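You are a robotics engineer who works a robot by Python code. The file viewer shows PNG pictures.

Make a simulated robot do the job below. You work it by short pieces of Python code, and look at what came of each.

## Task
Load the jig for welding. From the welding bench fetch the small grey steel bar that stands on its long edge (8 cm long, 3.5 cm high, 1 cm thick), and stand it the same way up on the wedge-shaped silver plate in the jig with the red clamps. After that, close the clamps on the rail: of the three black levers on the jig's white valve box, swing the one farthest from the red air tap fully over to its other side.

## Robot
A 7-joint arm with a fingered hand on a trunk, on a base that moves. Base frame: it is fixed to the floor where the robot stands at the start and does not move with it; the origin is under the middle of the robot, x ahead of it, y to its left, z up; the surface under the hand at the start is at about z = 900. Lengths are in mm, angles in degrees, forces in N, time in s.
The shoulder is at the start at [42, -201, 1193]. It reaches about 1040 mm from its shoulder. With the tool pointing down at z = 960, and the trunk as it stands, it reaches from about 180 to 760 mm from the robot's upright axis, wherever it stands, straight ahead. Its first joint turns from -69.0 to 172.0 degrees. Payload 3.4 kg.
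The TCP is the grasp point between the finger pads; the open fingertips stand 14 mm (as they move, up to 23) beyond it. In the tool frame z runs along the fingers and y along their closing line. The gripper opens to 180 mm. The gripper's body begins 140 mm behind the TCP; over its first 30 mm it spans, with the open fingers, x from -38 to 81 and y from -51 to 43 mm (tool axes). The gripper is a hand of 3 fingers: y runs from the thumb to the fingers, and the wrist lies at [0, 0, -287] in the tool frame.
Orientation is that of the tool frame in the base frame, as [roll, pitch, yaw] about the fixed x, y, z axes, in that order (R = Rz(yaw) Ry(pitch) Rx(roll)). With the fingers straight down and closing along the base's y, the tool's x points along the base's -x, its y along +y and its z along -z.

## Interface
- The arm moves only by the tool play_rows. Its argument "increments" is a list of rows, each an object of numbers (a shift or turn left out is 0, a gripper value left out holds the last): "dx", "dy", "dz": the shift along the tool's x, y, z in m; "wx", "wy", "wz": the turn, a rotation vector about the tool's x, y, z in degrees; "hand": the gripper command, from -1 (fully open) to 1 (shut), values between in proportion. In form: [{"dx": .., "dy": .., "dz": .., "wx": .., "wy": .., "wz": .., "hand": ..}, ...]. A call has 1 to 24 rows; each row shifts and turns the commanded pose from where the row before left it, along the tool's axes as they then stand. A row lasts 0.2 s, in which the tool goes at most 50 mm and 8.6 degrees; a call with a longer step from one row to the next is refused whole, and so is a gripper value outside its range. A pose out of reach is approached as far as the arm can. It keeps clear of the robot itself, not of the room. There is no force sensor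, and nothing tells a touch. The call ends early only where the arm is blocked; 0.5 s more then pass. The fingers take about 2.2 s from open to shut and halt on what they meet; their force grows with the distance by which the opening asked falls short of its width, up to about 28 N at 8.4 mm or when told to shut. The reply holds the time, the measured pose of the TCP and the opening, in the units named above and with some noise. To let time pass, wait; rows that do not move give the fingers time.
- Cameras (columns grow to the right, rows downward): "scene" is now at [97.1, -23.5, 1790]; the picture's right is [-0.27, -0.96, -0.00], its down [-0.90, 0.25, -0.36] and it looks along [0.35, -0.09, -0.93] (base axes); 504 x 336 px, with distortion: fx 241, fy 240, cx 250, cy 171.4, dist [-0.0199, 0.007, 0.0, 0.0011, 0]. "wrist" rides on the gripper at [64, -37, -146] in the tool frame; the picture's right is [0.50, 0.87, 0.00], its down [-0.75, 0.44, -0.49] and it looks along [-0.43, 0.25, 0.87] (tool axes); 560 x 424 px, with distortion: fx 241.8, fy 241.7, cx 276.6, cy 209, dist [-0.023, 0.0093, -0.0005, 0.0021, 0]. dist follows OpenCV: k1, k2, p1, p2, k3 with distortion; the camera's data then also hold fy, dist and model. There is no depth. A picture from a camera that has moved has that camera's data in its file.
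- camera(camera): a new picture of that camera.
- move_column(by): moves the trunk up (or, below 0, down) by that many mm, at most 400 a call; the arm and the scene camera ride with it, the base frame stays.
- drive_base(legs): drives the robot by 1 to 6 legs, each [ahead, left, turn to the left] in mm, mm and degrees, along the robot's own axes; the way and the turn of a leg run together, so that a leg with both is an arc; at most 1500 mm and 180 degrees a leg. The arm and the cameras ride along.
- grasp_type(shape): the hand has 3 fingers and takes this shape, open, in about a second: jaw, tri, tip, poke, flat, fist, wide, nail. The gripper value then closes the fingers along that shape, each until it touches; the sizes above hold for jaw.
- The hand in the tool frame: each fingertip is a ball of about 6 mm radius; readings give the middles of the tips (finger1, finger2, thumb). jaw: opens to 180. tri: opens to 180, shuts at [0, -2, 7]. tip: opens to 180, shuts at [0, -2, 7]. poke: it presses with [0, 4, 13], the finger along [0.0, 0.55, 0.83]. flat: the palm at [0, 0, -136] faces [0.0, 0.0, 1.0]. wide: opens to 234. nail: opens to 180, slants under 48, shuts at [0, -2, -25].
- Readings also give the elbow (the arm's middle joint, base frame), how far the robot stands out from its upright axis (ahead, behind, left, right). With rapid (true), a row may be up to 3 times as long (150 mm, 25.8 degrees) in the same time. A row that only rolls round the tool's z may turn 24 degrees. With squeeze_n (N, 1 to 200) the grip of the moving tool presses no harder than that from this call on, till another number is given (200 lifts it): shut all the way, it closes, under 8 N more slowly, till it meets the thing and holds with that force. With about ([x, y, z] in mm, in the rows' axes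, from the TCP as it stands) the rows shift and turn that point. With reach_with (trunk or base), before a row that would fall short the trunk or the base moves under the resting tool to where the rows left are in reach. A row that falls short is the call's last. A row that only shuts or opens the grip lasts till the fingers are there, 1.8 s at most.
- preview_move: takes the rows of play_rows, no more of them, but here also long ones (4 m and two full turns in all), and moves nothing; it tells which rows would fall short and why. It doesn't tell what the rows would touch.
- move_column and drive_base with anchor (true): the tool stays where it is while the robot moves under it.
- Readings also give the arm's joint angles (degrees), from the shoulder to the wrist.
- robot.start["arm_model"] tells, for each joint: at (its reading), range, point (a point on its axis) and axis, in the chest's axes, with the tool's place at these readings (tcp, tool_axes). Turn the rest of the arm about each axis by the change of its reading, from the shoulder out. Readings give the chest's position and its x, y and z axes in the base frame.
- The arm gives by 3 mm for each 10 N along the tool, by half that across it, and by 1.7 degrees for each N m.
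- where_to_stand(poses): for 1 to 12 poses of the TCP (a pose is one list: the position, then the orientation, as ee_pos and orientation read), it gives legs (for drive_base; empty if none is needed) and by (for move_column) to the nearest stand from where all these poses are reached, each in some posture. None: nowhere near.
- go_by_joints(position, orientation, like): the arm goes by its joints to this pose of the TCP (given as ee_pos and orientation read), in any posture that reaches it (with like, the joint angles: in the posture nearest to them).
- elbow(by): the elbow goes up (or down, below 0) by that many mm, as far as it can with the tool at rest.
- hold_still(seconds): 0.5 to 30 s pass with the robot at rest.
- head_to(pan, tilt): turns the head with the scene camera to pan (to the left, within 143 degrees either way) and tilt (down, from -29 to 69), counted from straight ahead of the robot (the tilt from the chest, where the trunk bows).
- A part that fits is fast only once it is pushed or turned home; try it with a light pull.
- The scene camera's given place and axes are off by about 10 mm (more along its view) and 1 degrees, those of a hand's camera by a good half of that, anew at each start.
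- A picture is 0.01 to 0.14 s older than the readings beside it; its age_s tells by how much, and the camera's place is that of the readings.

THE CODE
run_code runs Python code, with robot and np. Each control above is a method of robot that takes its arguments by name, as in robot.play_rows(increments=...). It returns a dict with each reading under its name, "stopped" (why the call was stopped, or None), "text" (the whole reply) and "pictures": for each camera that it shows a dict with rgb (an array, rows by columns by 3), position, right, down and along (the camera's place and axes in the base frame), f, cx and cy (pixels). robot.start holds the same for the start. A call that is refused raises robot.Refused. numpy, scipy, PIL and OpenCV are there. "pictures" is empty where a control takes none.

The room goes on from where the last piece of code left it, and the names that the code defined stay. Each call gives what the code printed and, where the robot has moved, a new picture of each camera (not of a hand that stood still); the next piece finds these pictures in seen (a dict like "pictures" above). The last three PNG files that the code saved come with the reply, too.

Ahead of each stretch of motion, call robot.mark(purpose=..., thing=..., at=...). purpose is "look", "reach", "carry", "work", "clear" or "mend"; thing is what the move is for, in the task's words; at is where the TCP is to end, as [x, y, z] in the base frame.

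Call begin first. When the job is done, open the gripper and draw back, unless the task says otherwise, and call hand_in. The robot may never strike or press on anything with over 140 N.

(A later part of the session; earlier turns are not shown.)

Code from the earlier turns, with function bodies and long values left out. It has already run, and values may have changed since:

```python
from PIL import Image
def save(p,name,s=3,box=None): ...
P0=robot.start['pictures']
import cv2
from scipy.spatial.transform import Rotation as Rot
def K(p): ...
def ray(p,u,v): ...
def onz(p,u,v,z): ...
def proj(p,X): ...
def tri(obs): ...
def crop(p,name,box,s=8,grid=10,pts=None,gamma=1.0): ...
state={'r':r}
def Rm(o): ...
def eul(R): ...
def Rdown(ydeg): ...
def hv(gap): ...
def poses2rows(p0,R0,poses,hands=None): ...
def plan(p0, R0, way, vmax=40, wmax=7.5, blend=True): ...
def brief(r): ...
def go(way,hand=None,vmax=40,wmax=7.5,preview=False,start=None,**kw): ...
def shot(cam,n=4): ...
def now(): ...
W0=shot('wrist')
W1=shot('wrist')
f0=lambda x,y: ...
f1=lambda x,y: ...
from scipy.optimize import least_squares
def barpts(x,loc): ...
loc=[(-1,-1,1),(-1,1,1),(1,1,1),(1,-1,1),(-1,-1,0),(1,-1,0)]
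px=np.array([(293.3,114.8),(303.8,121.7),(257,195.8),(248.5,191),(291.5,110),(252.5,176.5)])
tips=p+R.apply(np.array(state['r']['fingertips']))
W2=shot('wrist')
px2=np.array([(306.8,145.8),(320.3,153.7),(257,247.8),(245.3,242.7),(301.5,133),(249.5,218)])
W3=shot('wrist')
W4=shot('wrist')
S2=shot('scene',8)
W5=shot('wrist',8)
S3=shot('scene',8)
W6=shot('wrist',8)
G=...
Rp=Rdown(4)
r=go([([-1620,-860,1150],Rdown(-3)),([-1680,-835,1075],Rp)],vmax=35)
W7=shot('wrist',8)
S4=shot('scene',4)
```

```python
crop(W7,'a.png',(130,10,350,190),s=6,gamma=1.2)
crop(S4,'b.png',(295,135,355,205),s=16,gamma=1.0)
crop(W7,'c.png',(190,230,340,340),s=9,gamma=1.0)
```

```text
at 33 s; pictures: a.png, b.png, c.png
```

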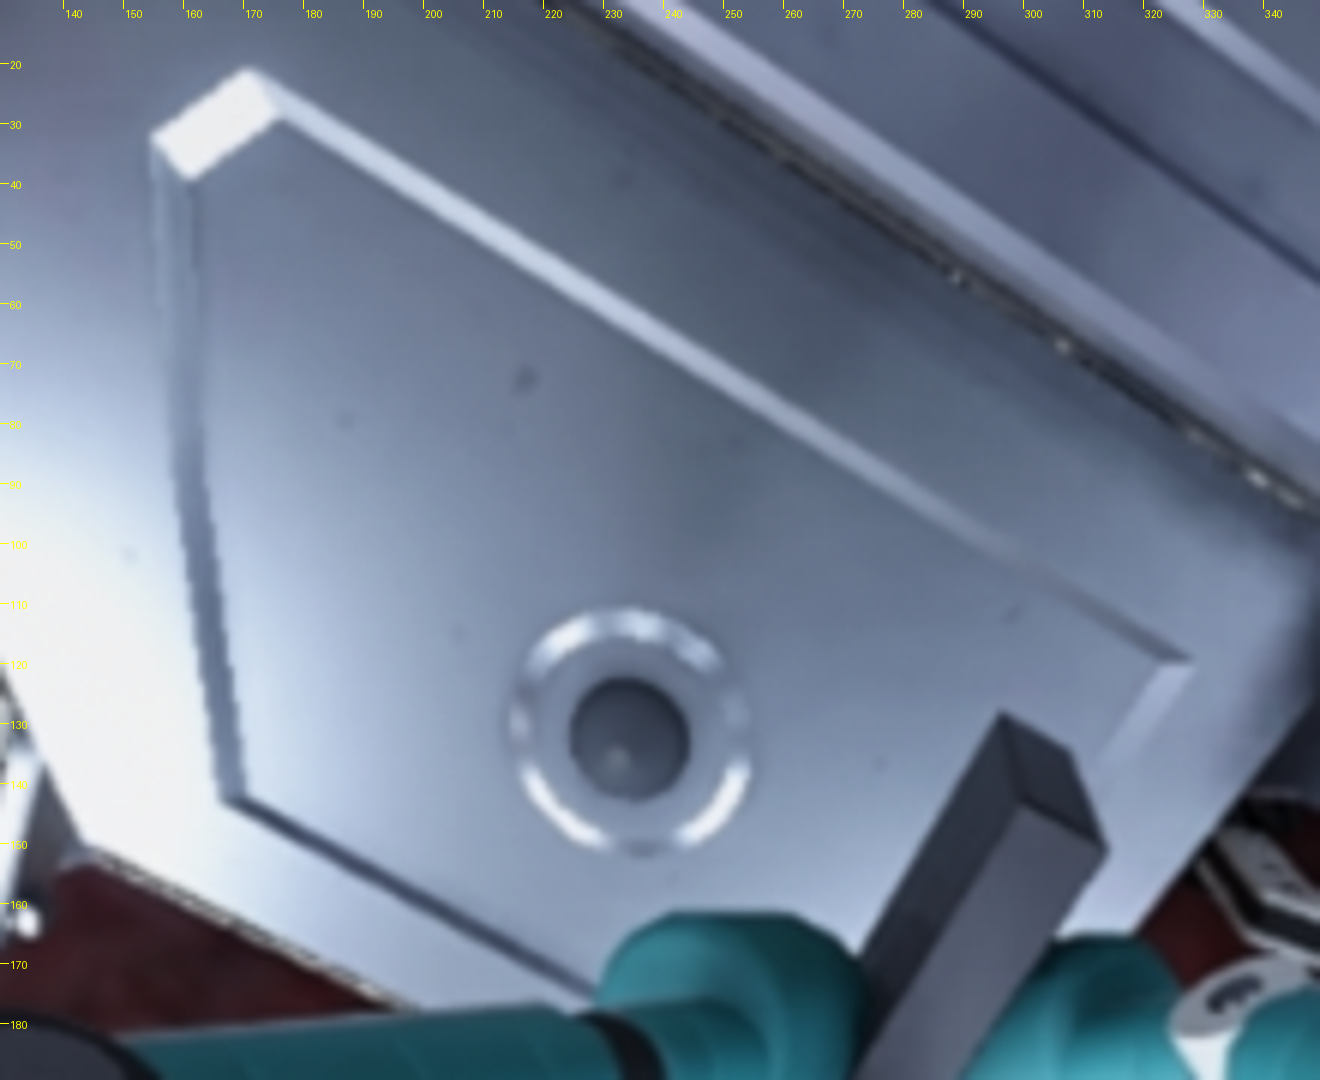

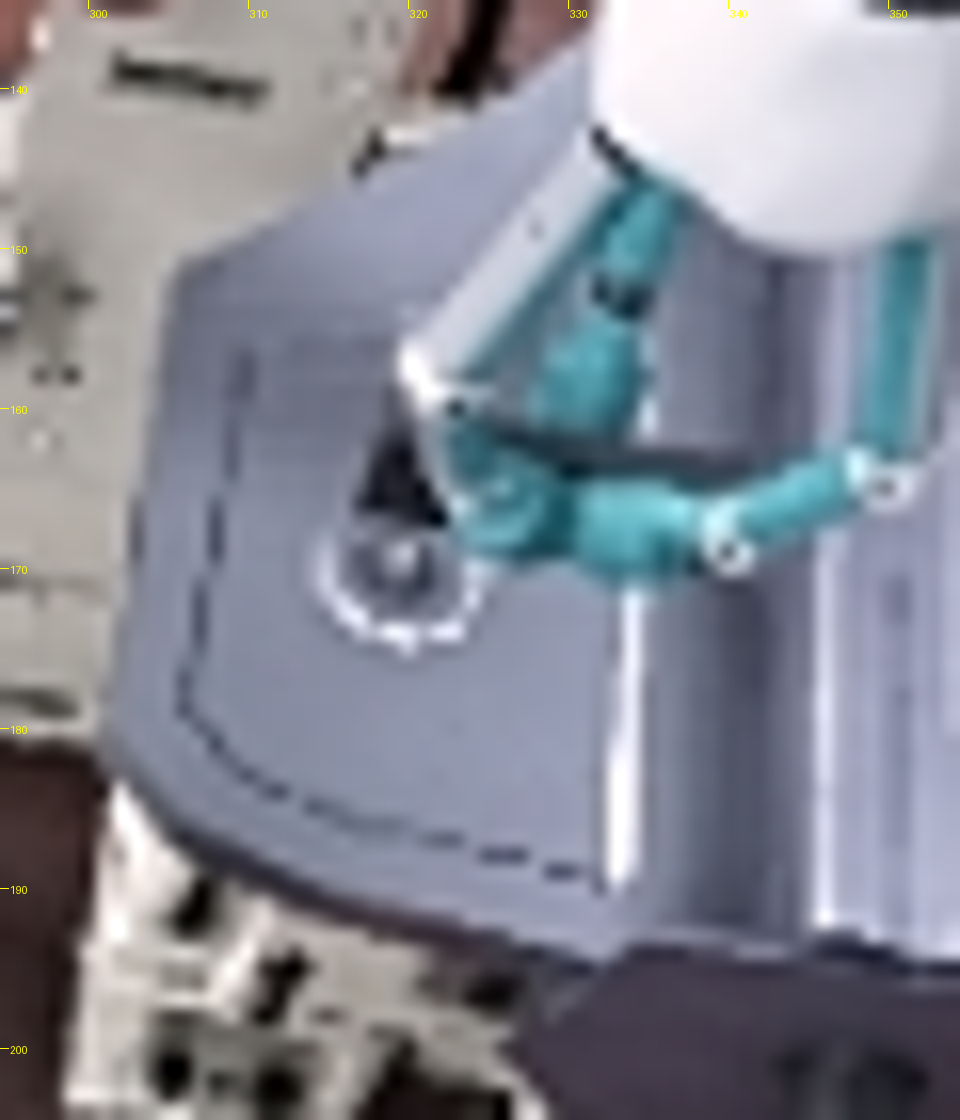

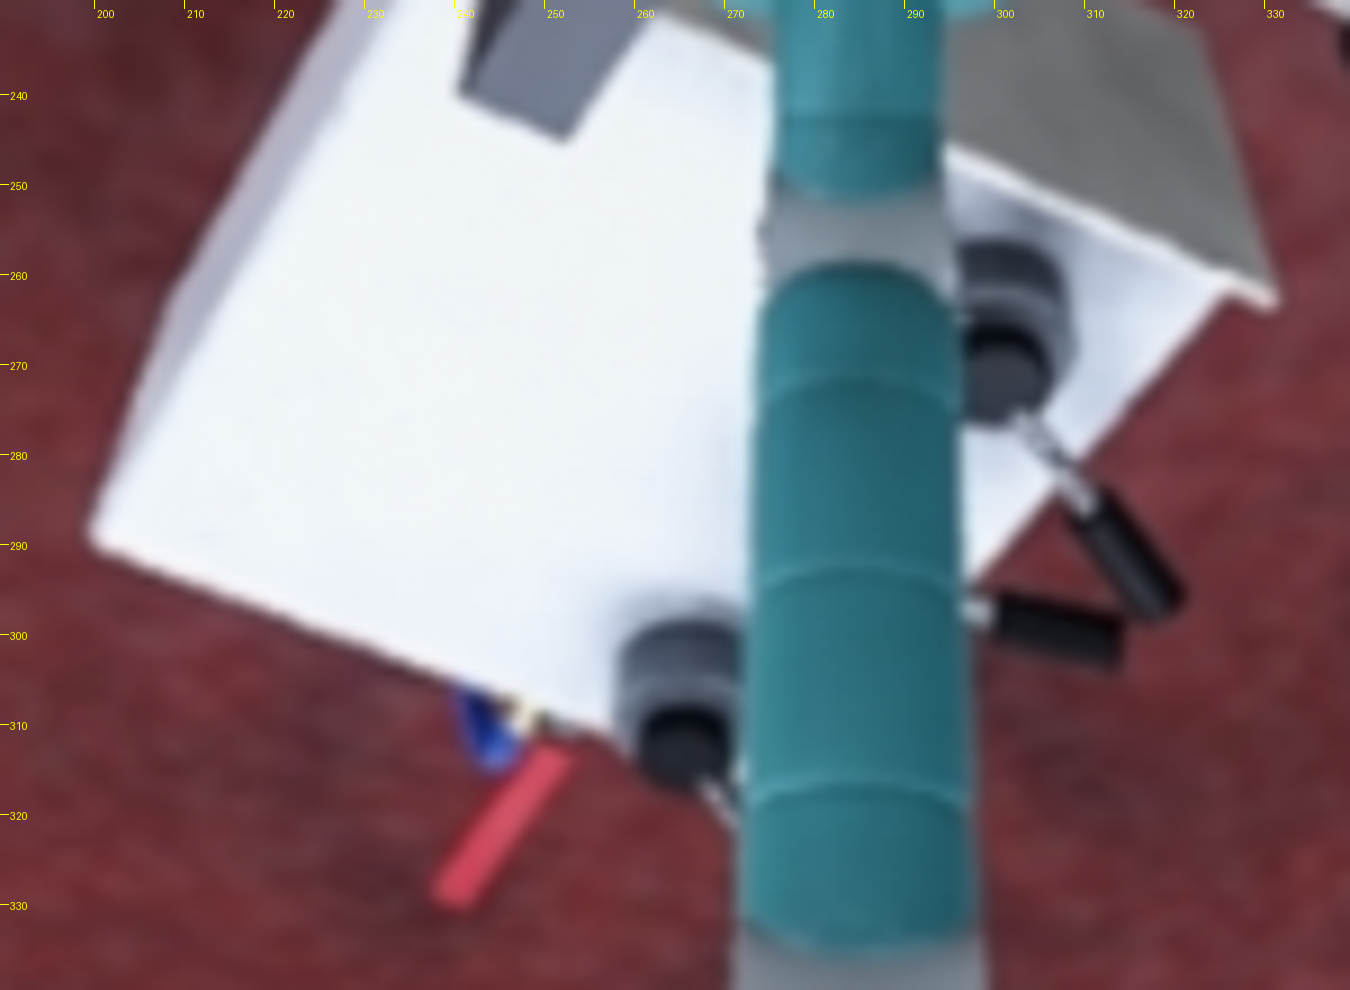

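```python
def ortho(p,x0,x1,y0,y1,z,res=1.0):
    xs=np.arange(x0,x1,res); ys=np.arange(y0,y1,res)
    X,Y=np.meshgrid(xs,ys); P=np.stack([X.ravel(),Y.ravel(),np.full(X.size,z)],1)
    uv=proj(p,P).reshape(X.shape+(2,)).astype(np.float32)
    return cv2.remap(p['rgb'],uv[...,0],uv[...,1],cv2.INTER_CUBIC)
box=(260,760,-450,250)
views={'W0':W0,'W1':W1,'W2':W2,'W4':W4}
O={k:ortho(v,*box,900.) for k,v in views.items()}
Image.fromarray(np.hstack([O[k] for k in views])).save('a.png')
def g(im):
    a=im.astype(np.float32); a=a[...,0]*.6+a[...,1]*.4
    return cv2.GaussianBlur(a,(0,0),1.2)-cv2.GaussianBlur(a,(0,0),10)
def bad(im):
    a=im.astype(int); return ((a[...,1]-a[...,0])>28)|(a.sum(2)==0)
Gs={k:g(O[k]) for k in O}; B={k:bad(O[k]) for k in O}
tracks=[]
h=16;sr=12
for cy in range(30,670,22):
  for cx in range(30,470,22):
    if B['W0'][cy-h:cy+h+1,cx-h:cx+h+1].any(): continue
    T=Gs['W0'][cy-h:cy+h+1,cx-h:cx+h+1]
    gx=cv2.Sobel(T,cv2.CV_32F,1,0);gy=cv2.Sobel(T,cv2.CV_32F,0,1)
    ev=np.linalg.eigvalsh([[np.mean(gx*gx),np.mean(gx*gy)],[np.mean(gx*gy),np.mean(gy*gy)]])
    if ev[0]<15 or ev[0]/ev[1]<.3: continue
    tr={'W0':proj(W0,[box[0]+cx,box[2]+cy,900.])[0]}
    for k in('W1','W2','W4'):
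        M=cv2.matchTemplate(Gs[k][cy-h-sr:cy+h+sr+1,cx-h-sr:cx+h+sr+1],T,cv2.TM_CCOEFF_NORMED)
        j,i=np.unravel_index(M.argmax(),M.shape)
        if M[j,i]<.88 or min(i,j)<1 or max(i,j)>2*sr-1: continue
        di=(M[j,i-1]-M[j,i+1])/(2*(M[j,i-1]-2*M[j,i]+M[j,i+1])); dj=(M[j-1,i]-M[j+1,i])/(2*(M[j-1,i]-2*M[j,i]+M[j+1,i]))
        tr[k]=proj(views[k],[box[0]+cx+i+di-sr,box[2]+cy+j+dj-sr,900.])[0]
    if len(tr)>1: tracks.append((np.array([box[0]+cx,box[2]+cy]),tr))
print(len(tracks),{k:sum(k in t for _,t in tracks) for k in views})
```

```text
184 {'W0': 184, 'W1': 107, 'W2': 73, 'W4': 142}
at 33 s; pictures: a.png
```

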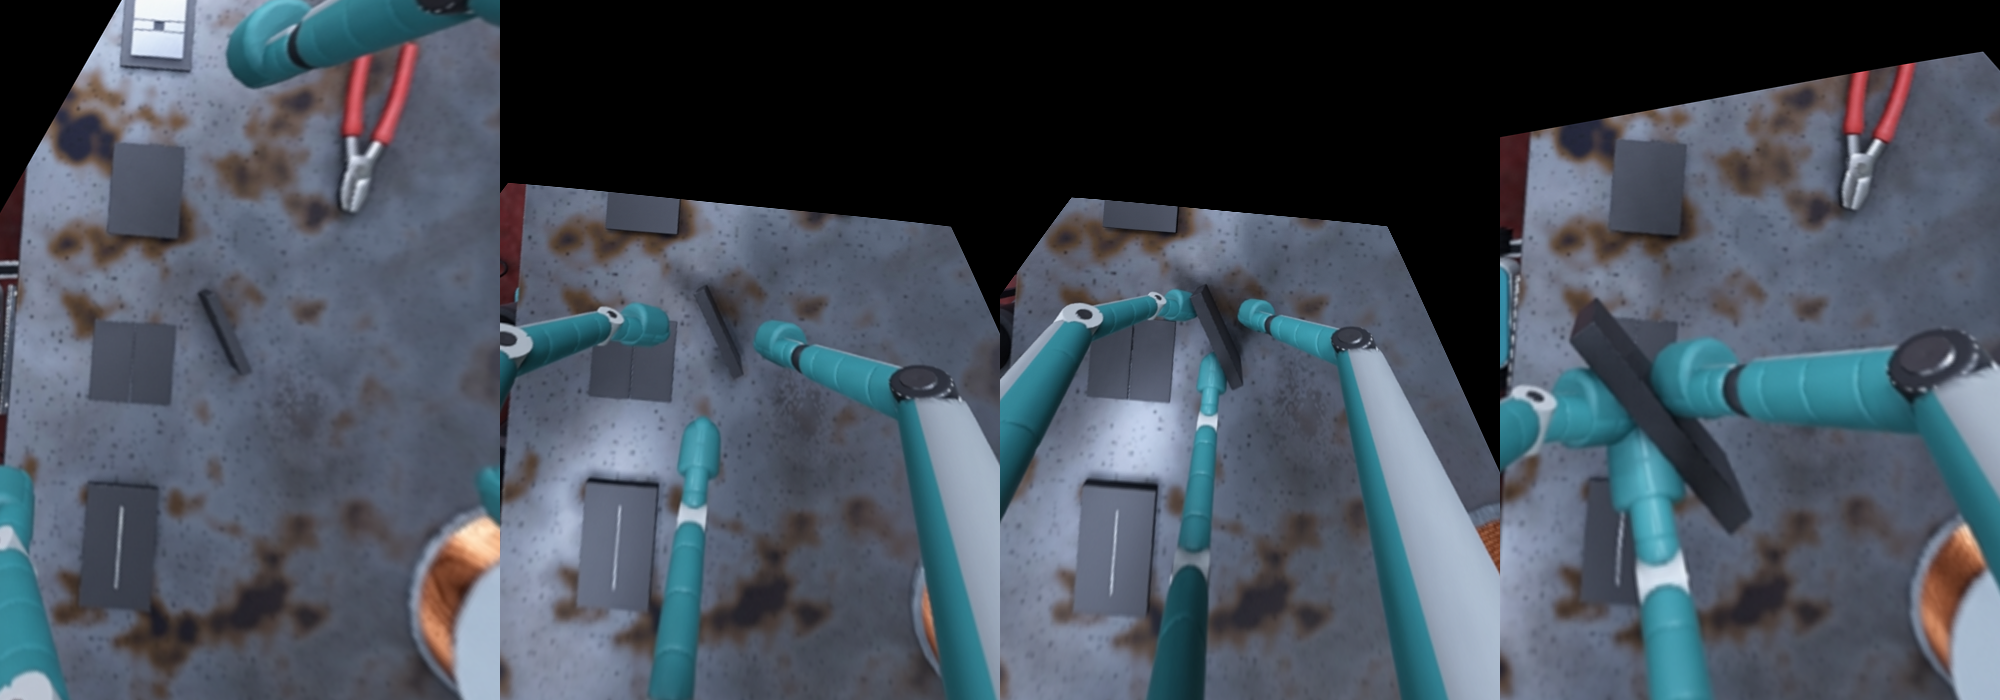

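```python
def corr(p,e):
    q=dict(p); A=np.stack([p['right'],p['down'],p['along']],1)
    U,_,Vt=np.linalg.svd(A); A=U@Vt
    q['position']=np.array(p['position'])+A@e[:3]
    A2=A@Rot.from_rotvec(e[3:6],degrees=True).as_matrix()
    q['right'],q['down'],q['along']=A2.T
    return q
def rays(p,uv):
    x=cv2.undistortPoints(np.array(uv,float).reshape(-1,1,2),K(p),np.array(p['dist'],float))[:,0]
    return x[:,:1]*p['right']+x[:,1:]*p['down']+p['along']
def onzs(p,uv,z):
    d=rays(p,uv); return p['position']+d*((z-p['position'][2])/d[:,2:3])
pr={k:(np.array([t['W0'] for _,t in tracks if k in t]),np.array([t[k] for _,t in tracks if k in t])) for k in('W1','W2','W4')}
def bench_res(e,zb,pe):
    V={k:corr(corr(views[k],e),pe[i]) for i,k in enumerate(views)}
    out=[]
    for k,(a,b) in pr.items():
        out.append((onzs(V['W0'],a,zb)-onzs(V[k],b,zb))[:,:2].ravel()/.6)
    return np.concatenate(out),V
def res(x):
    e=x[:6];zb=x[6];pe=x[7:31].reshape(4,6); b=x[31:34]
    o,V=bench_res(e,zb,pe)
    bx=np.array([b[0],b[1],zb,b[2]])
    return np.r_[o,(proj(V['W1'],barpts(bx,loc))-px).ravel()/.5,(proj(V['W2'],barpts(bx,loc))-px2).ravel()/.5,e[:3]/4,e[3:]/.6,(pe[:,:3]/.7).ravel(),(pe[:,3:]/.12).ravel()]
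x0=np.r_[np.zeros(6),900,np.zeros(24),479,-127,65]
s=least_squares(res,x0,loss='soft_l1')
C=np.linalg.inv(s.jac.T@s.jac); sd=np.sqrt(np.diag(C))
print(s.x[:7].round(2),sd[:7].round(2),s.x[31:],np.median(np.abs(s.fun)))
print(s.x[7:31].reshape(4,6).round(2))
eW=s.x[:6].copy(); zb=s.x[6]
print('tips in W1',proj(corr(W1,eW),tips).round(1))
```

```text
[-3.1200e+00  1.9200e+00  8.9000e-01 -1.8000e-01 -3.0000e-01  6.7000e-01
  9.0302e+02] [1.33 2.32 3.74 0.1  0.3  0.53 4.41] [ 482.68312359 -125.41210648   64.5677848 ] 0.2669164545957159
[[-0.17 -0.04  0.34 -0.07  0.08  0.01]
 [-0.05 -0.1  -0.64  0.08 -0.06 -0.02]
 [-0.45  0.51  1.14  0.07 -0.01 -0.02]
 [ 0.77 -0.23 -0.49 -0.1  -0.01  0.05]]
tips in W1 [[329.8 161.3]
 [282.1 230.5]
 [235.2 163.7]]
at 33 s; pictures: none, as the robot has not moved
```

```python
tipW1=np.array([(328.5,163.5),(280,232.8),(232.6,165)])
def res2(x):
    e=x[:6]
    return np.r_[res(x),(proj(corr(W1,e),tips)-tipW1).ravel()/1.0]
s=least_squares(res2,s.x,loss='soft_l1'); eW=s.x[:6].copy(); zb=s.x[6]
print(eW.round(2),zb,s.x[31:], 'bar bottom below TCP',930.6-zb)
cW=lambda p:corr(p,eW)
w6,w7=cW(W6),cW(W7)
G={'inner far L in':[(w6,63.5,53.5),(w7,170.7,141.7)],'inner far L out':[(w6,60,56.3),(w7,166,143)],'outer far L':[(w6,48.5,69.5),(w7,143,150)],
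'ring':[(w6,100.3,18.3),(w7,234.3,131.3)],'pinbase':[(w6,99.5,18.3),(w7,234.3,132.3)],'speck1':[(w6,145.7,11.3),(w7,276,136.5)],'speck2':[(w6,72,13),(w7,206,115)]}
for n,o in G.items():
    X,e=tri(o); print(n,X.round(1),e)
for z in(935,945):
    Image.fromarray(np.hstack([ortho(v,-1850,-1620,-940,-740,z,.33) for v in(w6,w7)])).save('a.png' if z==935 else 'b.png')
```

```text
[-2.06  0.52  2.92 -0.15 -0.24  0.59] 900.465722469226 [ 481.50108469 -125.48029868   64.65402065] bar bottom below TCP 30.134277530774057
inner far L in [-1779.7  -894.8   951.5] [1.7, 1.7]
inner far L out [-1783.4  -898.5   953.4] [1.3, 1.3]
outer far L [-1800.7  -917.6   956.9] [2.0, 2.0]
ring [-1726.1  -846.8   949. ] [1.9, 1.9]
pinbase [-1725.5  -847.1   951.6] [1.8, 1.8]
speck1 [-1680.8  -829.1   924.5] [4.3, 4.3]
speck2 [-1759.   -847.9   950.8] [1.8, 1.8]
at 33 s; pictures: a.png, b.png
```

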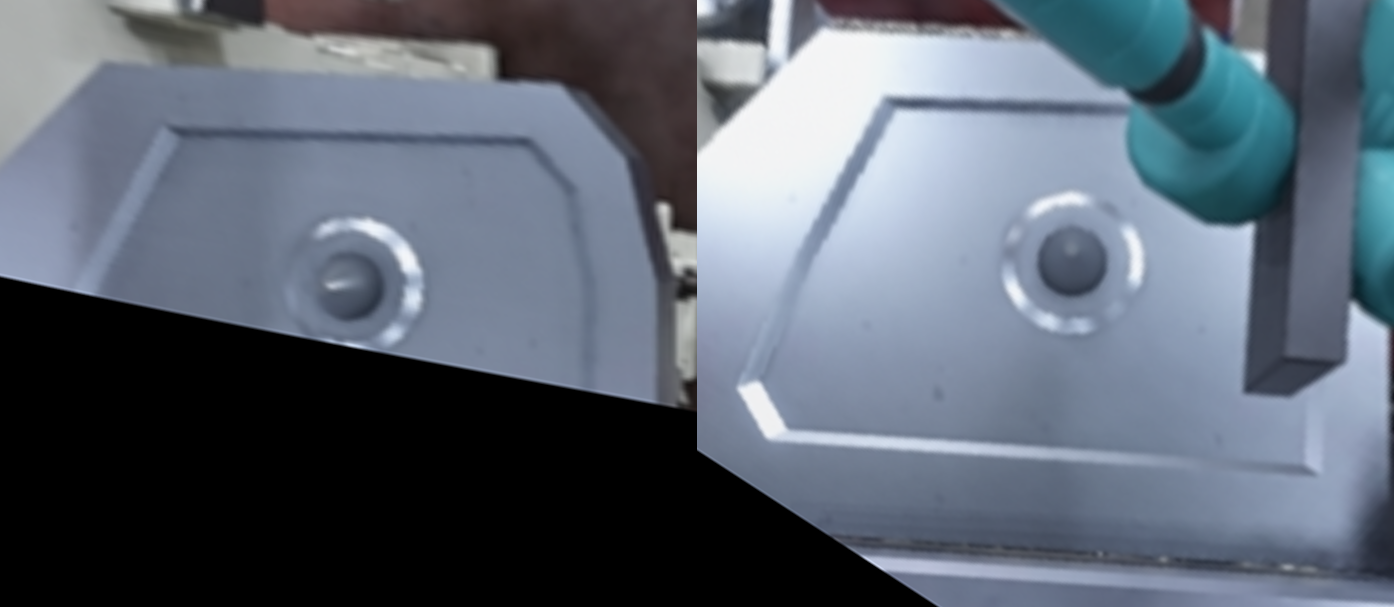

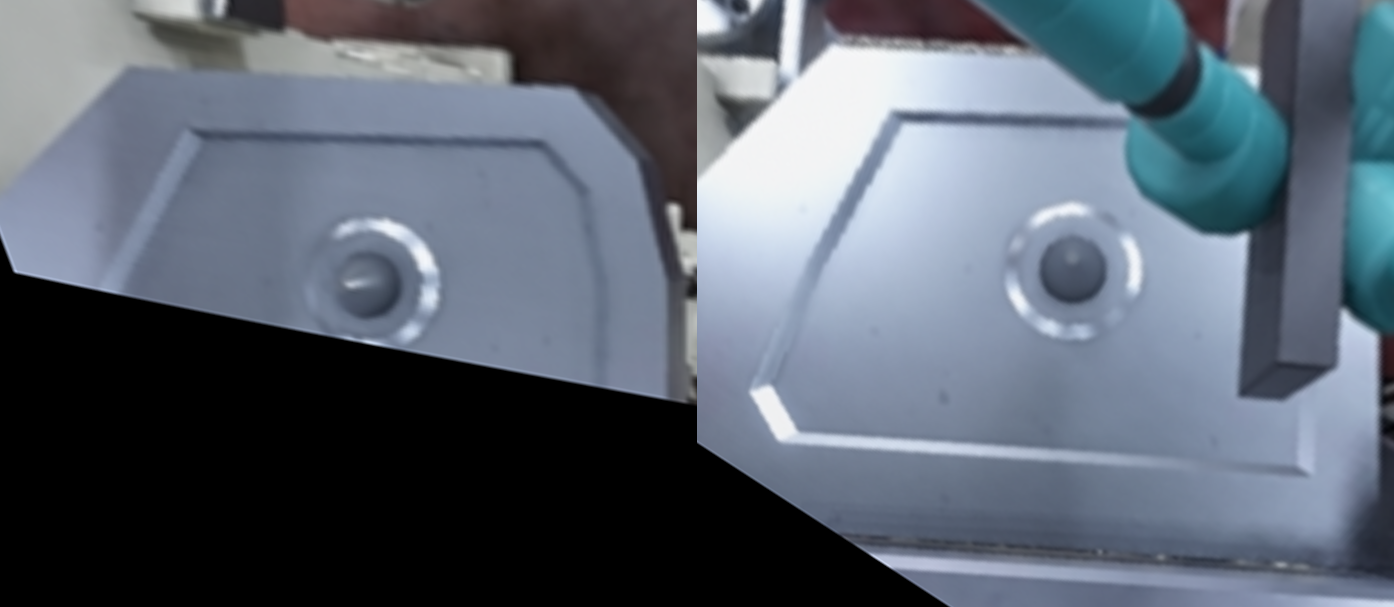

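```python
crop(W7,'a.png',(230,120,325,255),s=9,gamma=.8)
crop(W3,'b.png',(230,120,325,255),s=9,gamma=.8)
```

```text
at 33 s; pictures: a.png, b.png
```

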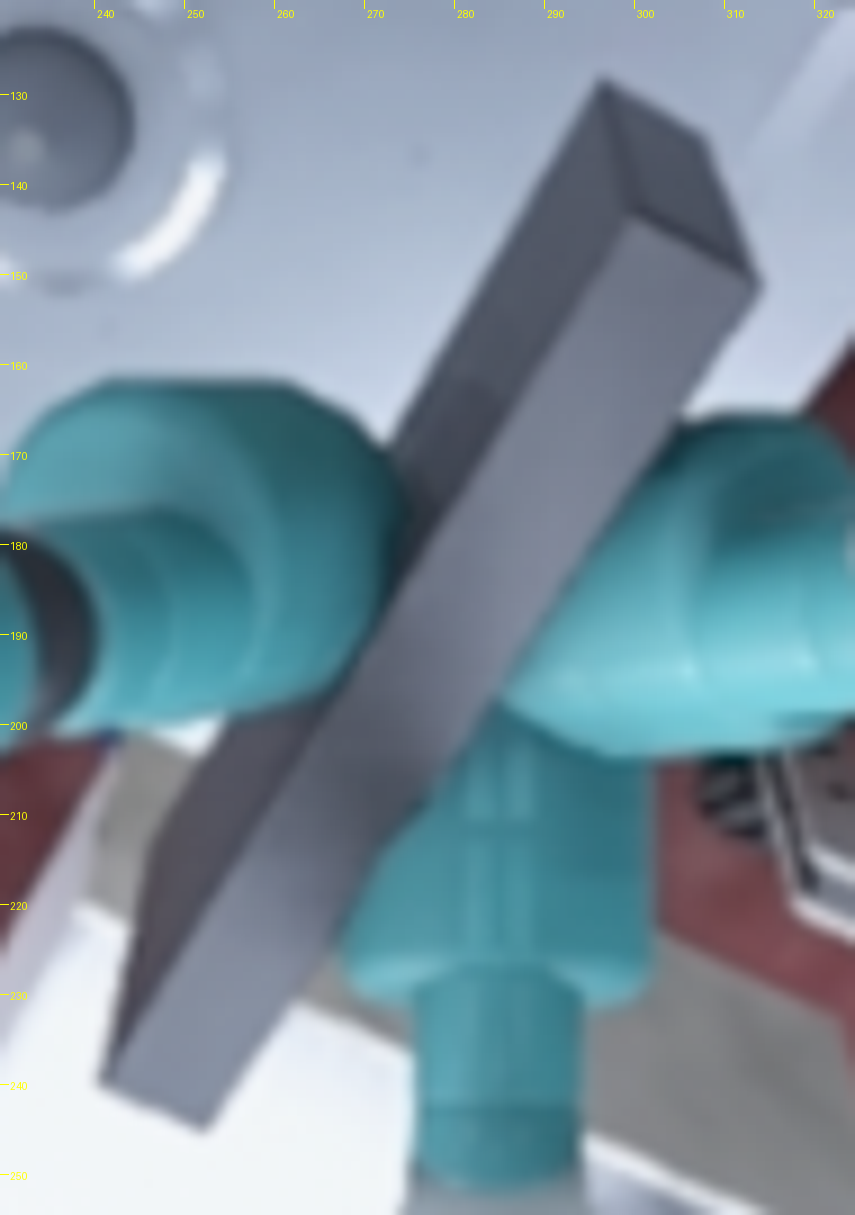

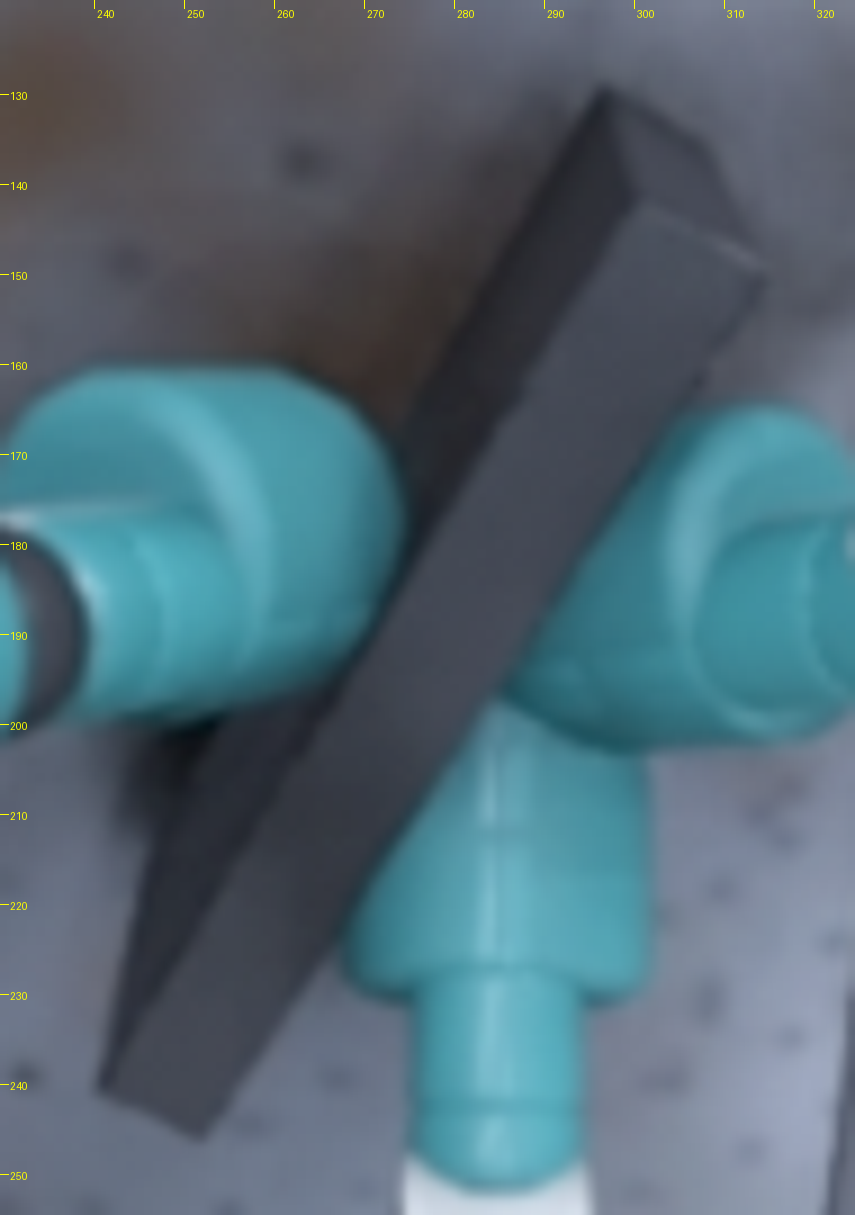

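```python
def bar6(x,loc):
    return x[:3]+Rot.from_euler('xyz',x[3:6],degrees=True).apply(np.array([[l[0]*40,l[1]*5,l[2]*35] for l in loc]))
locH=loc+[(-1,1,0)]
px7=np.array([(299.5,142.5),(314.5,151.3),(252.5,245.5),(240,240),(296.5,127.7),(246,213.5),(308,134.5)])
px3=np.array([(300.5,141.3),(314.8,150),(252,246.3),(240,241),(296.7,128.8),(246,215),(308,135.5)])
s3=least_squares(lambda x:(proj(cW(W3),bar6(x,locH))-px3).ravel(),[481,-127,900,0,0,65]); print(s3.x.round(1),s3.fun.round(1))
s7=least_squares(lambda x:(proj(w7,bar6(x,locH))-px7).ravel(),[-1680,-835,1045,0,0,-86]); print(s7.x.round(1),s7.fun.round(1))
p,R=now(); off=s7.x[:3]-p; print(off)
Rp=Rdown(3)
tgt=np.array([-1680,-839.5,950])-off; print(tgt)
robot.mark(purpose="carry",thing="steel bar",at=tgt.round().tolist())
r=go([(tgt+[0,0,14],Rp)],vmax=25)
W8=shot('wrist',8); w8=cW(W8); crop(W8,'a.png',(90,0,400,260),s=4,gamma=1.1)
```

```text
[ 4.826e+02 -1.270e+02  9.031e+02  7.000e-01  5.000e-01  6.540e+01] [-0.3  0.   0.2 -0.   0.5  0.  -0.2 -0.3 -0.4 -0.2 -0.3  0.1  0.5  0.3]
[-1.6822e+03 -8.3580e+02  1.0478e+03 -3.0000e-01  2.3000e+00 -8.5800e+01] [-0.   0.1 -0.  -0.2  0.1 -0.1 -0.   0.1 -0.4 -0.1 -0.1 -0.1  0.4  0.3]
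[ -3.20425623  -1.64303348 -27.17531766]
[-1676.79574377  -837.85696652   977.17531766]
{'stopped': None, 'clock': 34.5, 'ee_pos': [-1678.1, -837.0, 991.3], 'orientation': [-180.0, 0.0, 93.4], 'finger_gap': 18.3, 'fingertips': [[3.4, 6.2, 3.4], [-2.9, 6.2, 3.5], [-0.3, -10.0, 3.2]], 'joint angles': [-44.5, 123.8, 44.4, 92.2, -68.9, 80.6, 43.6], 'elbow': [-1460.1, -563.5, 1331.4], 'robot x, y, heading': [-1055.4, -948.4, -158.5], 'stands out': [614.0, 284.0, 267.0, 598.0], 'trunk travel left (down, up)': [-300.0, 243.0]}
at 34 s; pictures: scene, wrist, a.png
```

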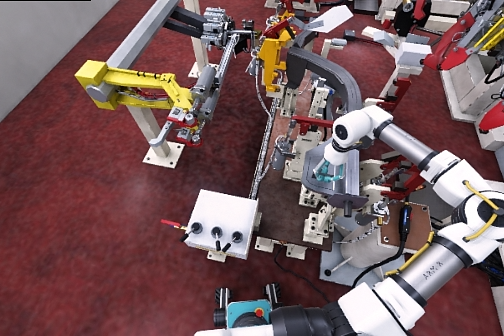

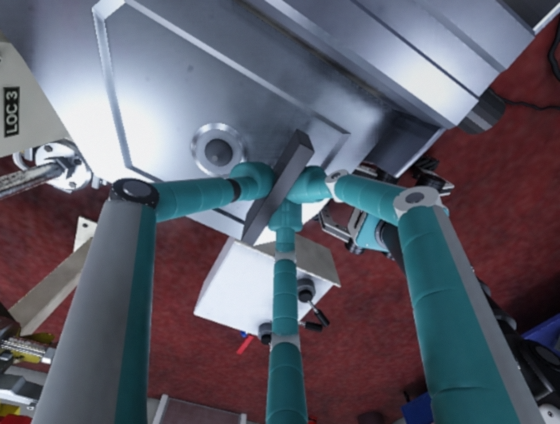

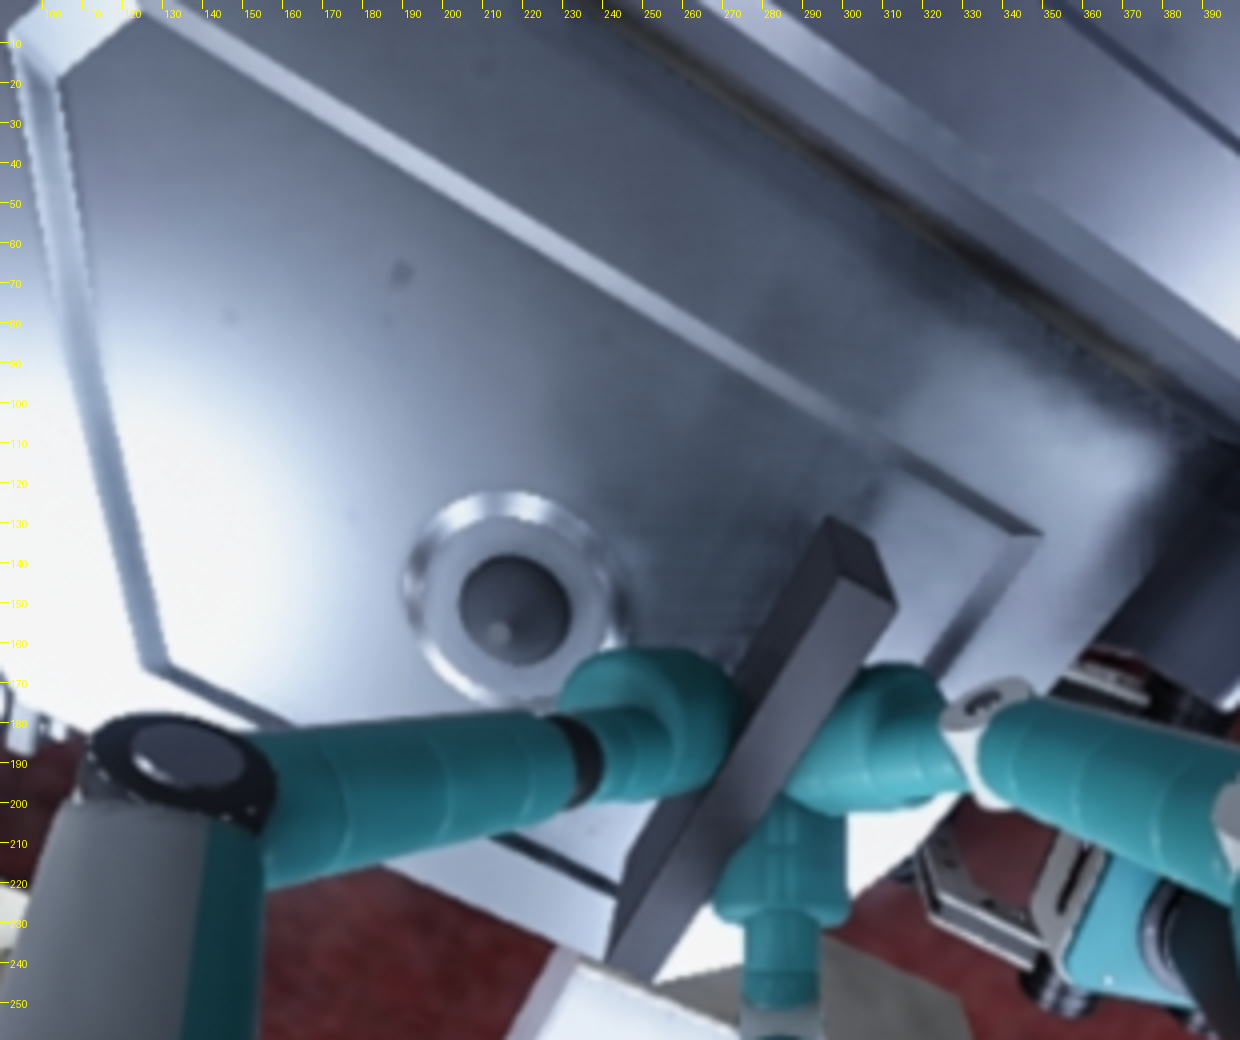

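```python
G={'inner far L in':[(w7,170.7,141.7),(w8,131.5,164.5),(w6,63.5,53.5)],'inner far L out':[(w7,166,143),(w8,124.5,166),(w6,60,56.3)],
'ring':[(w7,234.3,131.3),(w8,218,149.5),(w6,100.3,18.3)],'speck3':[(w7,217,72.7),(w8,190,67.7)],'speck4':[(w7,187,79.3),(w8,147,78.3)],'speck2':[(w7,206,115),(w8,177.7,128.3),(w6,72,13)],
'near R in':[(w7,322,119.7),(w8,342,133)],'near R out':[(w7,328.7,119.3),(w8,350.7,132.7)],'far in':[(w7,161.3,39.3),(w8,104.3,19)],'speck5':[(w7,298.3,111.5),(w8,306.5,122.5)]}
for n,o in G.items():
    X,e=tri(o); X2,e2=tri(o[:2]); print(n,X.round(1),e,X2.round(1),e2)
Image.fromarray(np.hstack([ortho(v,-1820,-1620,-930,-760,950,.33) for v in(w6,w7,w8)])).save('a.png')
```

```text
inner far L in [-1780.1  -895.    953. ] [0.7, 2.2, 2.8] [-1778.8  -891.6   961.5] [0.4, 0.4]
inner far L out [-1784.   -898.7   954.4] [0.5, 2.1, 2.3] [-1782.3  -894.8   963.1] [0.6, 0.6]
ring [-1726.8  -847.6   949.5] [0.7, 2.4, 3.1] [-1727.1  -844.2   964.7] [0.6, 0.6]
speck3 [-1765.2  -806.5   965.4] [0.1, 0.1] [-1765.2  -806.5   965.4] [0.1, 0.1]
speck4 [-1786.7  -826.9   964. ] [0.1, 0.1] [-1786.7  -826.9   964. ] [0.1, 0.1]
speck2 [-1759.4  -848.6   952. ] [0.7, 2.2, 3.0] [-1758.   -845.7   964.8] [0.2, 0.2]
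near R in [-1655.3  -786.7   952.6] [0.3, 0.3] [-1655.3  -786.7   952.6] [0.3, 0.3]
near R out [-1648.8  -782.9   949.5] [0.5, 0.5] [-1648.8  -782.9   949.5] [0.5, 0.5]
far in [-1819.8  -811.    959.9] [0.3, 0.3] [-1819.8  -811.    959.9] [0.3, 0.3]
speck5 [-1679.1  -795.5   938.2] [1.0, 1.0] [-1679.1  -795.5   938.2] [1.0, 1.0]
at 34 s; pictures: a.png
```

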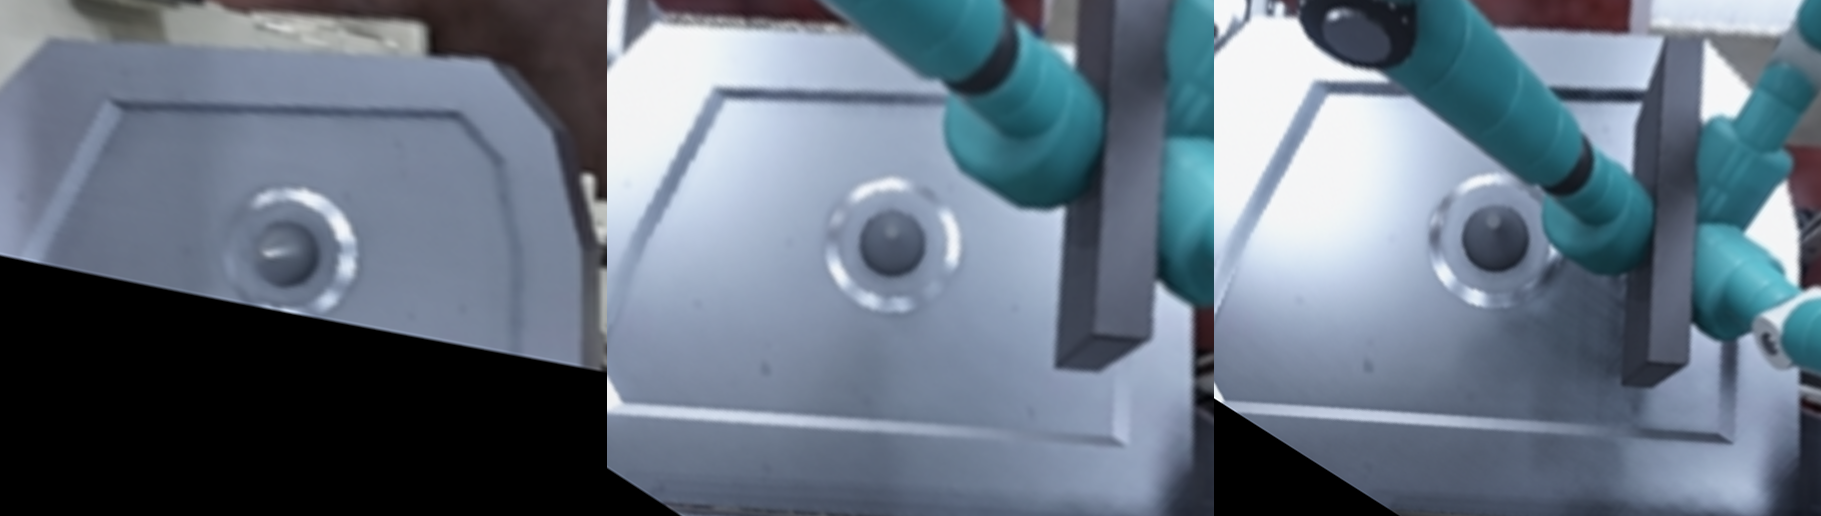

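```python
for n,p in(('W6',W6),('W7',W7),('W8',W8)): print(n,p['position'].round(1),p['along'].round(4),p['right'].round(4),p['age_s'])
def handmask(p):
    m=np.full(p['rgb'].shape[:2],255,np.uint8)
    for poly in [[(20,424),(100,175),(225,155),(275,155),(295,120),(320,150),(440,180),(555,424),(425,424),(390,230),(310,210),(312,424),(260,424),(265,250),(235,250),(235,205),(165,228),(152,424)]]:
        cv2.fillPoly(m,[np.array(poly)],0)
    return m
sift=cv2.SIFT_create(contrastThreshold=.01)
def feats(p):
    im=cv2.cvtColor(p['rgb'],cv2.COLOR_RGB2GRAY); im=cv2.resize(im,None,fx=2,fy=2,interpolation=cv2.INTER_CUBIC)
    k,d=sift.detectAndCompute(im,cv2.resize(handmask(p),None,fx=2,fy=2))
    return np.array([a.pt for a in k])/2-.25-.125,d
JV={'W6':W6,'W7':W7,'W8':W8}
FT={k:feats(v) for k,v in JV.items()}
mt=[]
for a,b in(('W6','W7'),('W7','W8'),('W6','W8')):
    ms=cv2.BFMatcher().knnMatch(FT[a][1],FT[b][1],k=2); n=0
    for m,m2 in ms:
        if m.distance<.7*m2.distance:
            ua,ub=FT[a][0][m.queryIdx],FT[b][0][m.trainIdx]
            X,e=tri([(cW(JV[a]),*ua),(cW(JV[b]),*ub)])
            err=np.linalg.norm(proj(cW(JV[a]),X)[0]-ua)+np.linalg.norm(proj(cW(JV[b]),X)[0]-ub)
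            if err<6 and X[2]>-400 and X[2]<1100: mt.append(({a:ua,b:ub},X)); n+=1
    print(a,b,n)
for k in JV: crop(JV[k],{'W6':'a.png','W7':'b.png','W8':'c.png'}[k],(0,0,560,424),s=2,grid=50,pts=[t[k] for t,_ in mt if k in t])
```

```text
W6 [-1494.1  -859.6  1333.8] [ 0.101  -0.4861 -0.8681] [0.9803 0.1975 0.0036] 0.025
W7 [-1718.9  -773.2  1221.9] [ 0.2748 -0.4095 -0.8699] [ 8.296e-01  5.583e-01 -7.000e-04] 0.034
W8 [-1717.7  -777.4  1140.6] [ 0.2699 -0.4107 -0.8709] [8.361e-01 5.486e-01 5.000e-04] 0.045
W6 W7 66
W7 W8 230
W6 W8 32
at 34 s; pictures: a.png, b.png, c.png
```

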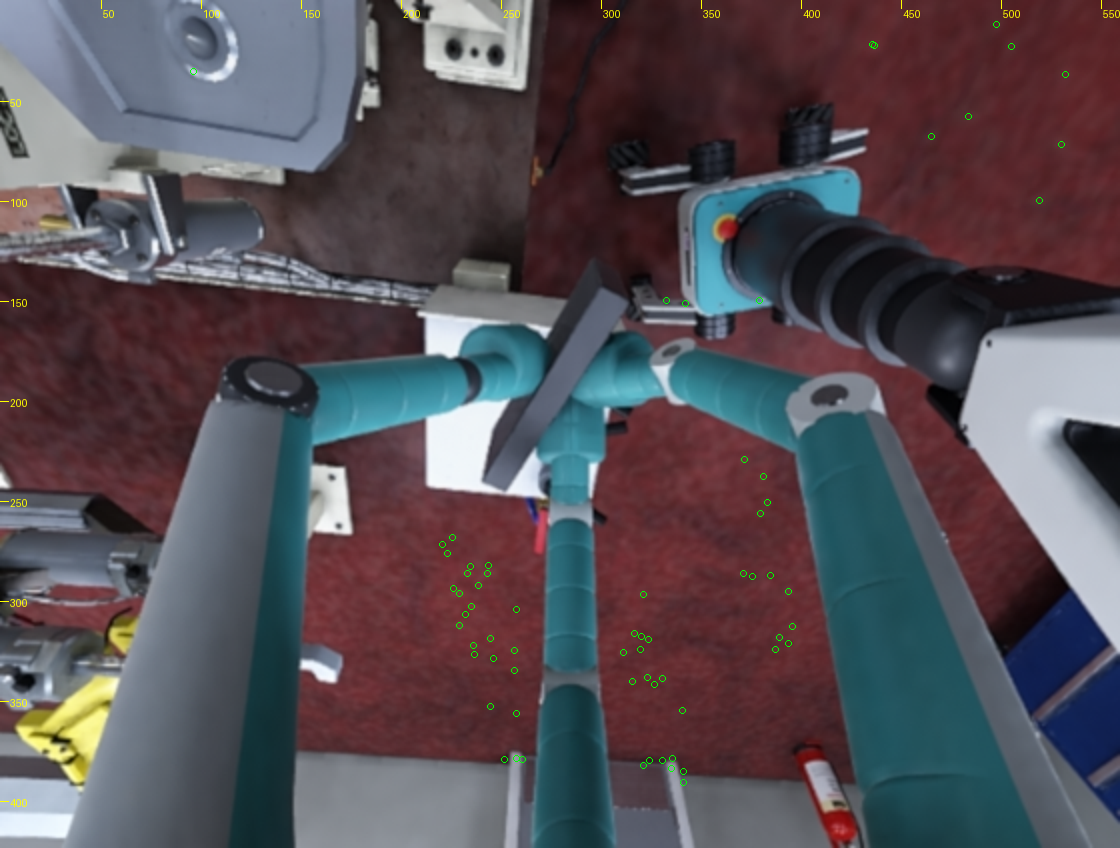

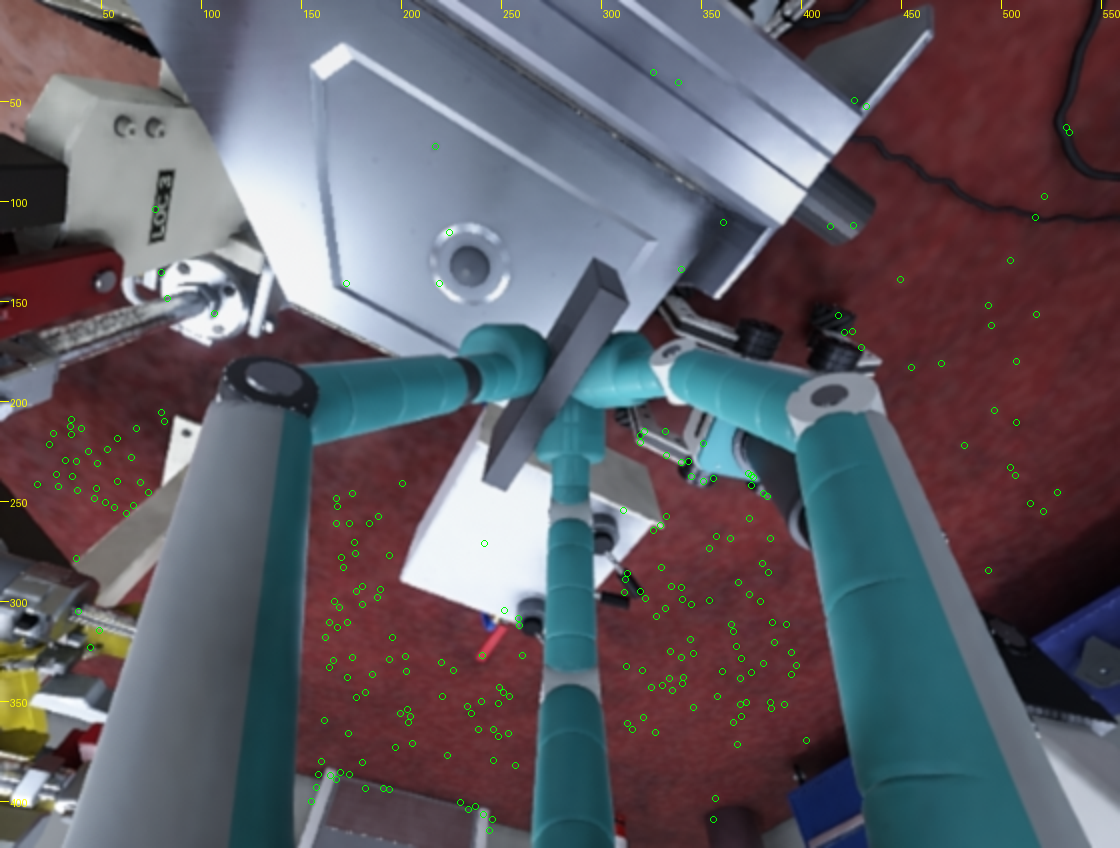

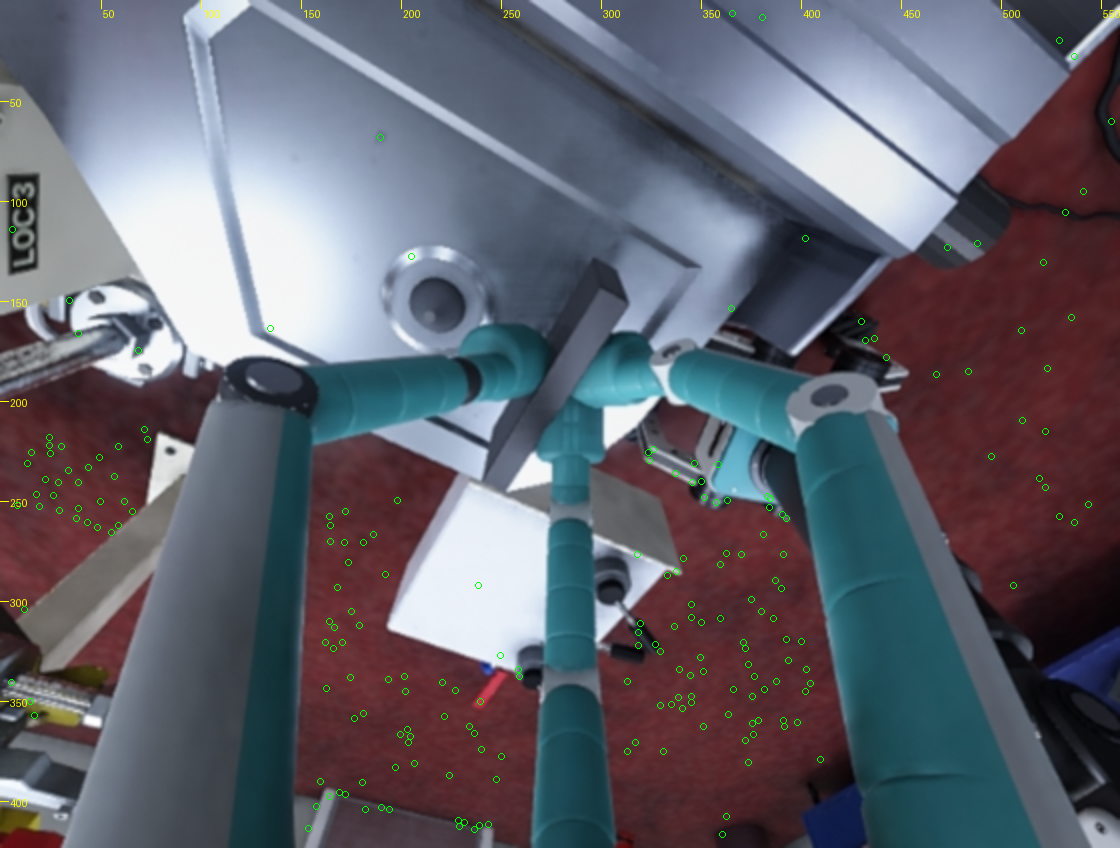

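```python
for i in range(6):
    q=robot.camera(camera='wrist'); p=q['pictures']['wrist']; print(p['position'],p['along'],q['taken'] if i==0 else '')
print(q['text'])
camT=np.array([64,-37,-146.])
def tool_from_cam(p):
    A=np.stack([p['right'],p['down'],p['along']],1)
    S0=P0['wrist']; R0=Rm(robot.start['orientation']).as_matrix(); A0=R0.T@np.stack([S0['right'],S0['down'],S0['along']],1)
    R=Rot.from_matrix(A@A0.T); return p['position']-R.apply(camT),eul(R)
for n,p in(('W0',W0),('W1',W1),('W2',W2),('W3',W3),('W4',W4),('W6',W6),('W7',W7),('W8',W8)): print(n,tool_from_cam(p))
```

```text
[-1717.7  -777.4  1140.6] [ 0.2699 -0.4107 -0.8709] 
[-1717.7  -777.4  1140.6] [ 0.2699 -0.4107 -0.8709] 
[-1717.7  -777.4  1140.6] [ 0.2699 -0.4107 -0.8709] 
[-1717.7  -777.4  1140.6] [ 0.2699 -0.4107 -0.8709] 
[-1717.7  -777.4  1140.6] [ 0.2699 -0.4107 -0.8709] 
[-1717.7  -777.4  1140.6] [ 0.2699 -0.4107 -0.8709] 
taken
W0 (array([ 410.74235503, -171.28224027, 1188.23745357]), [179.84, -0.06, 180.0])
W1 (array([ 475.62177354, -121.19319745, 1001.54545177]), [-179.59, -0.08, -114.1])
W2 (array([ 480.25449875, -128.7121196 ,  930.57870485]), [179.81, -0.22, -114.62])
W3 (array([ 478.40798633, -126.56922809,  931.19799004]), [179.79, -0.13, -114.63])
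W4 (array([ 388.12735771, -169.51309202, 1188.61801993]), [-179.9, 0.07, -130.01])
W6 (array([-1478.89391279,  -932.68228637,  1188.16774282]), [179.73, 0.17, 71.43])
W7 (array([-1677.65026716,  -834.75835889,  1075.98897235]), [-179.95, 0.11, 93.99])
W8 (array([-1677.1853013 ,  -839.10249022,   994.54397688]), [-179.95, -0.02, 93.32])
at 34 s; pictures: none, as the robot has not moved
```

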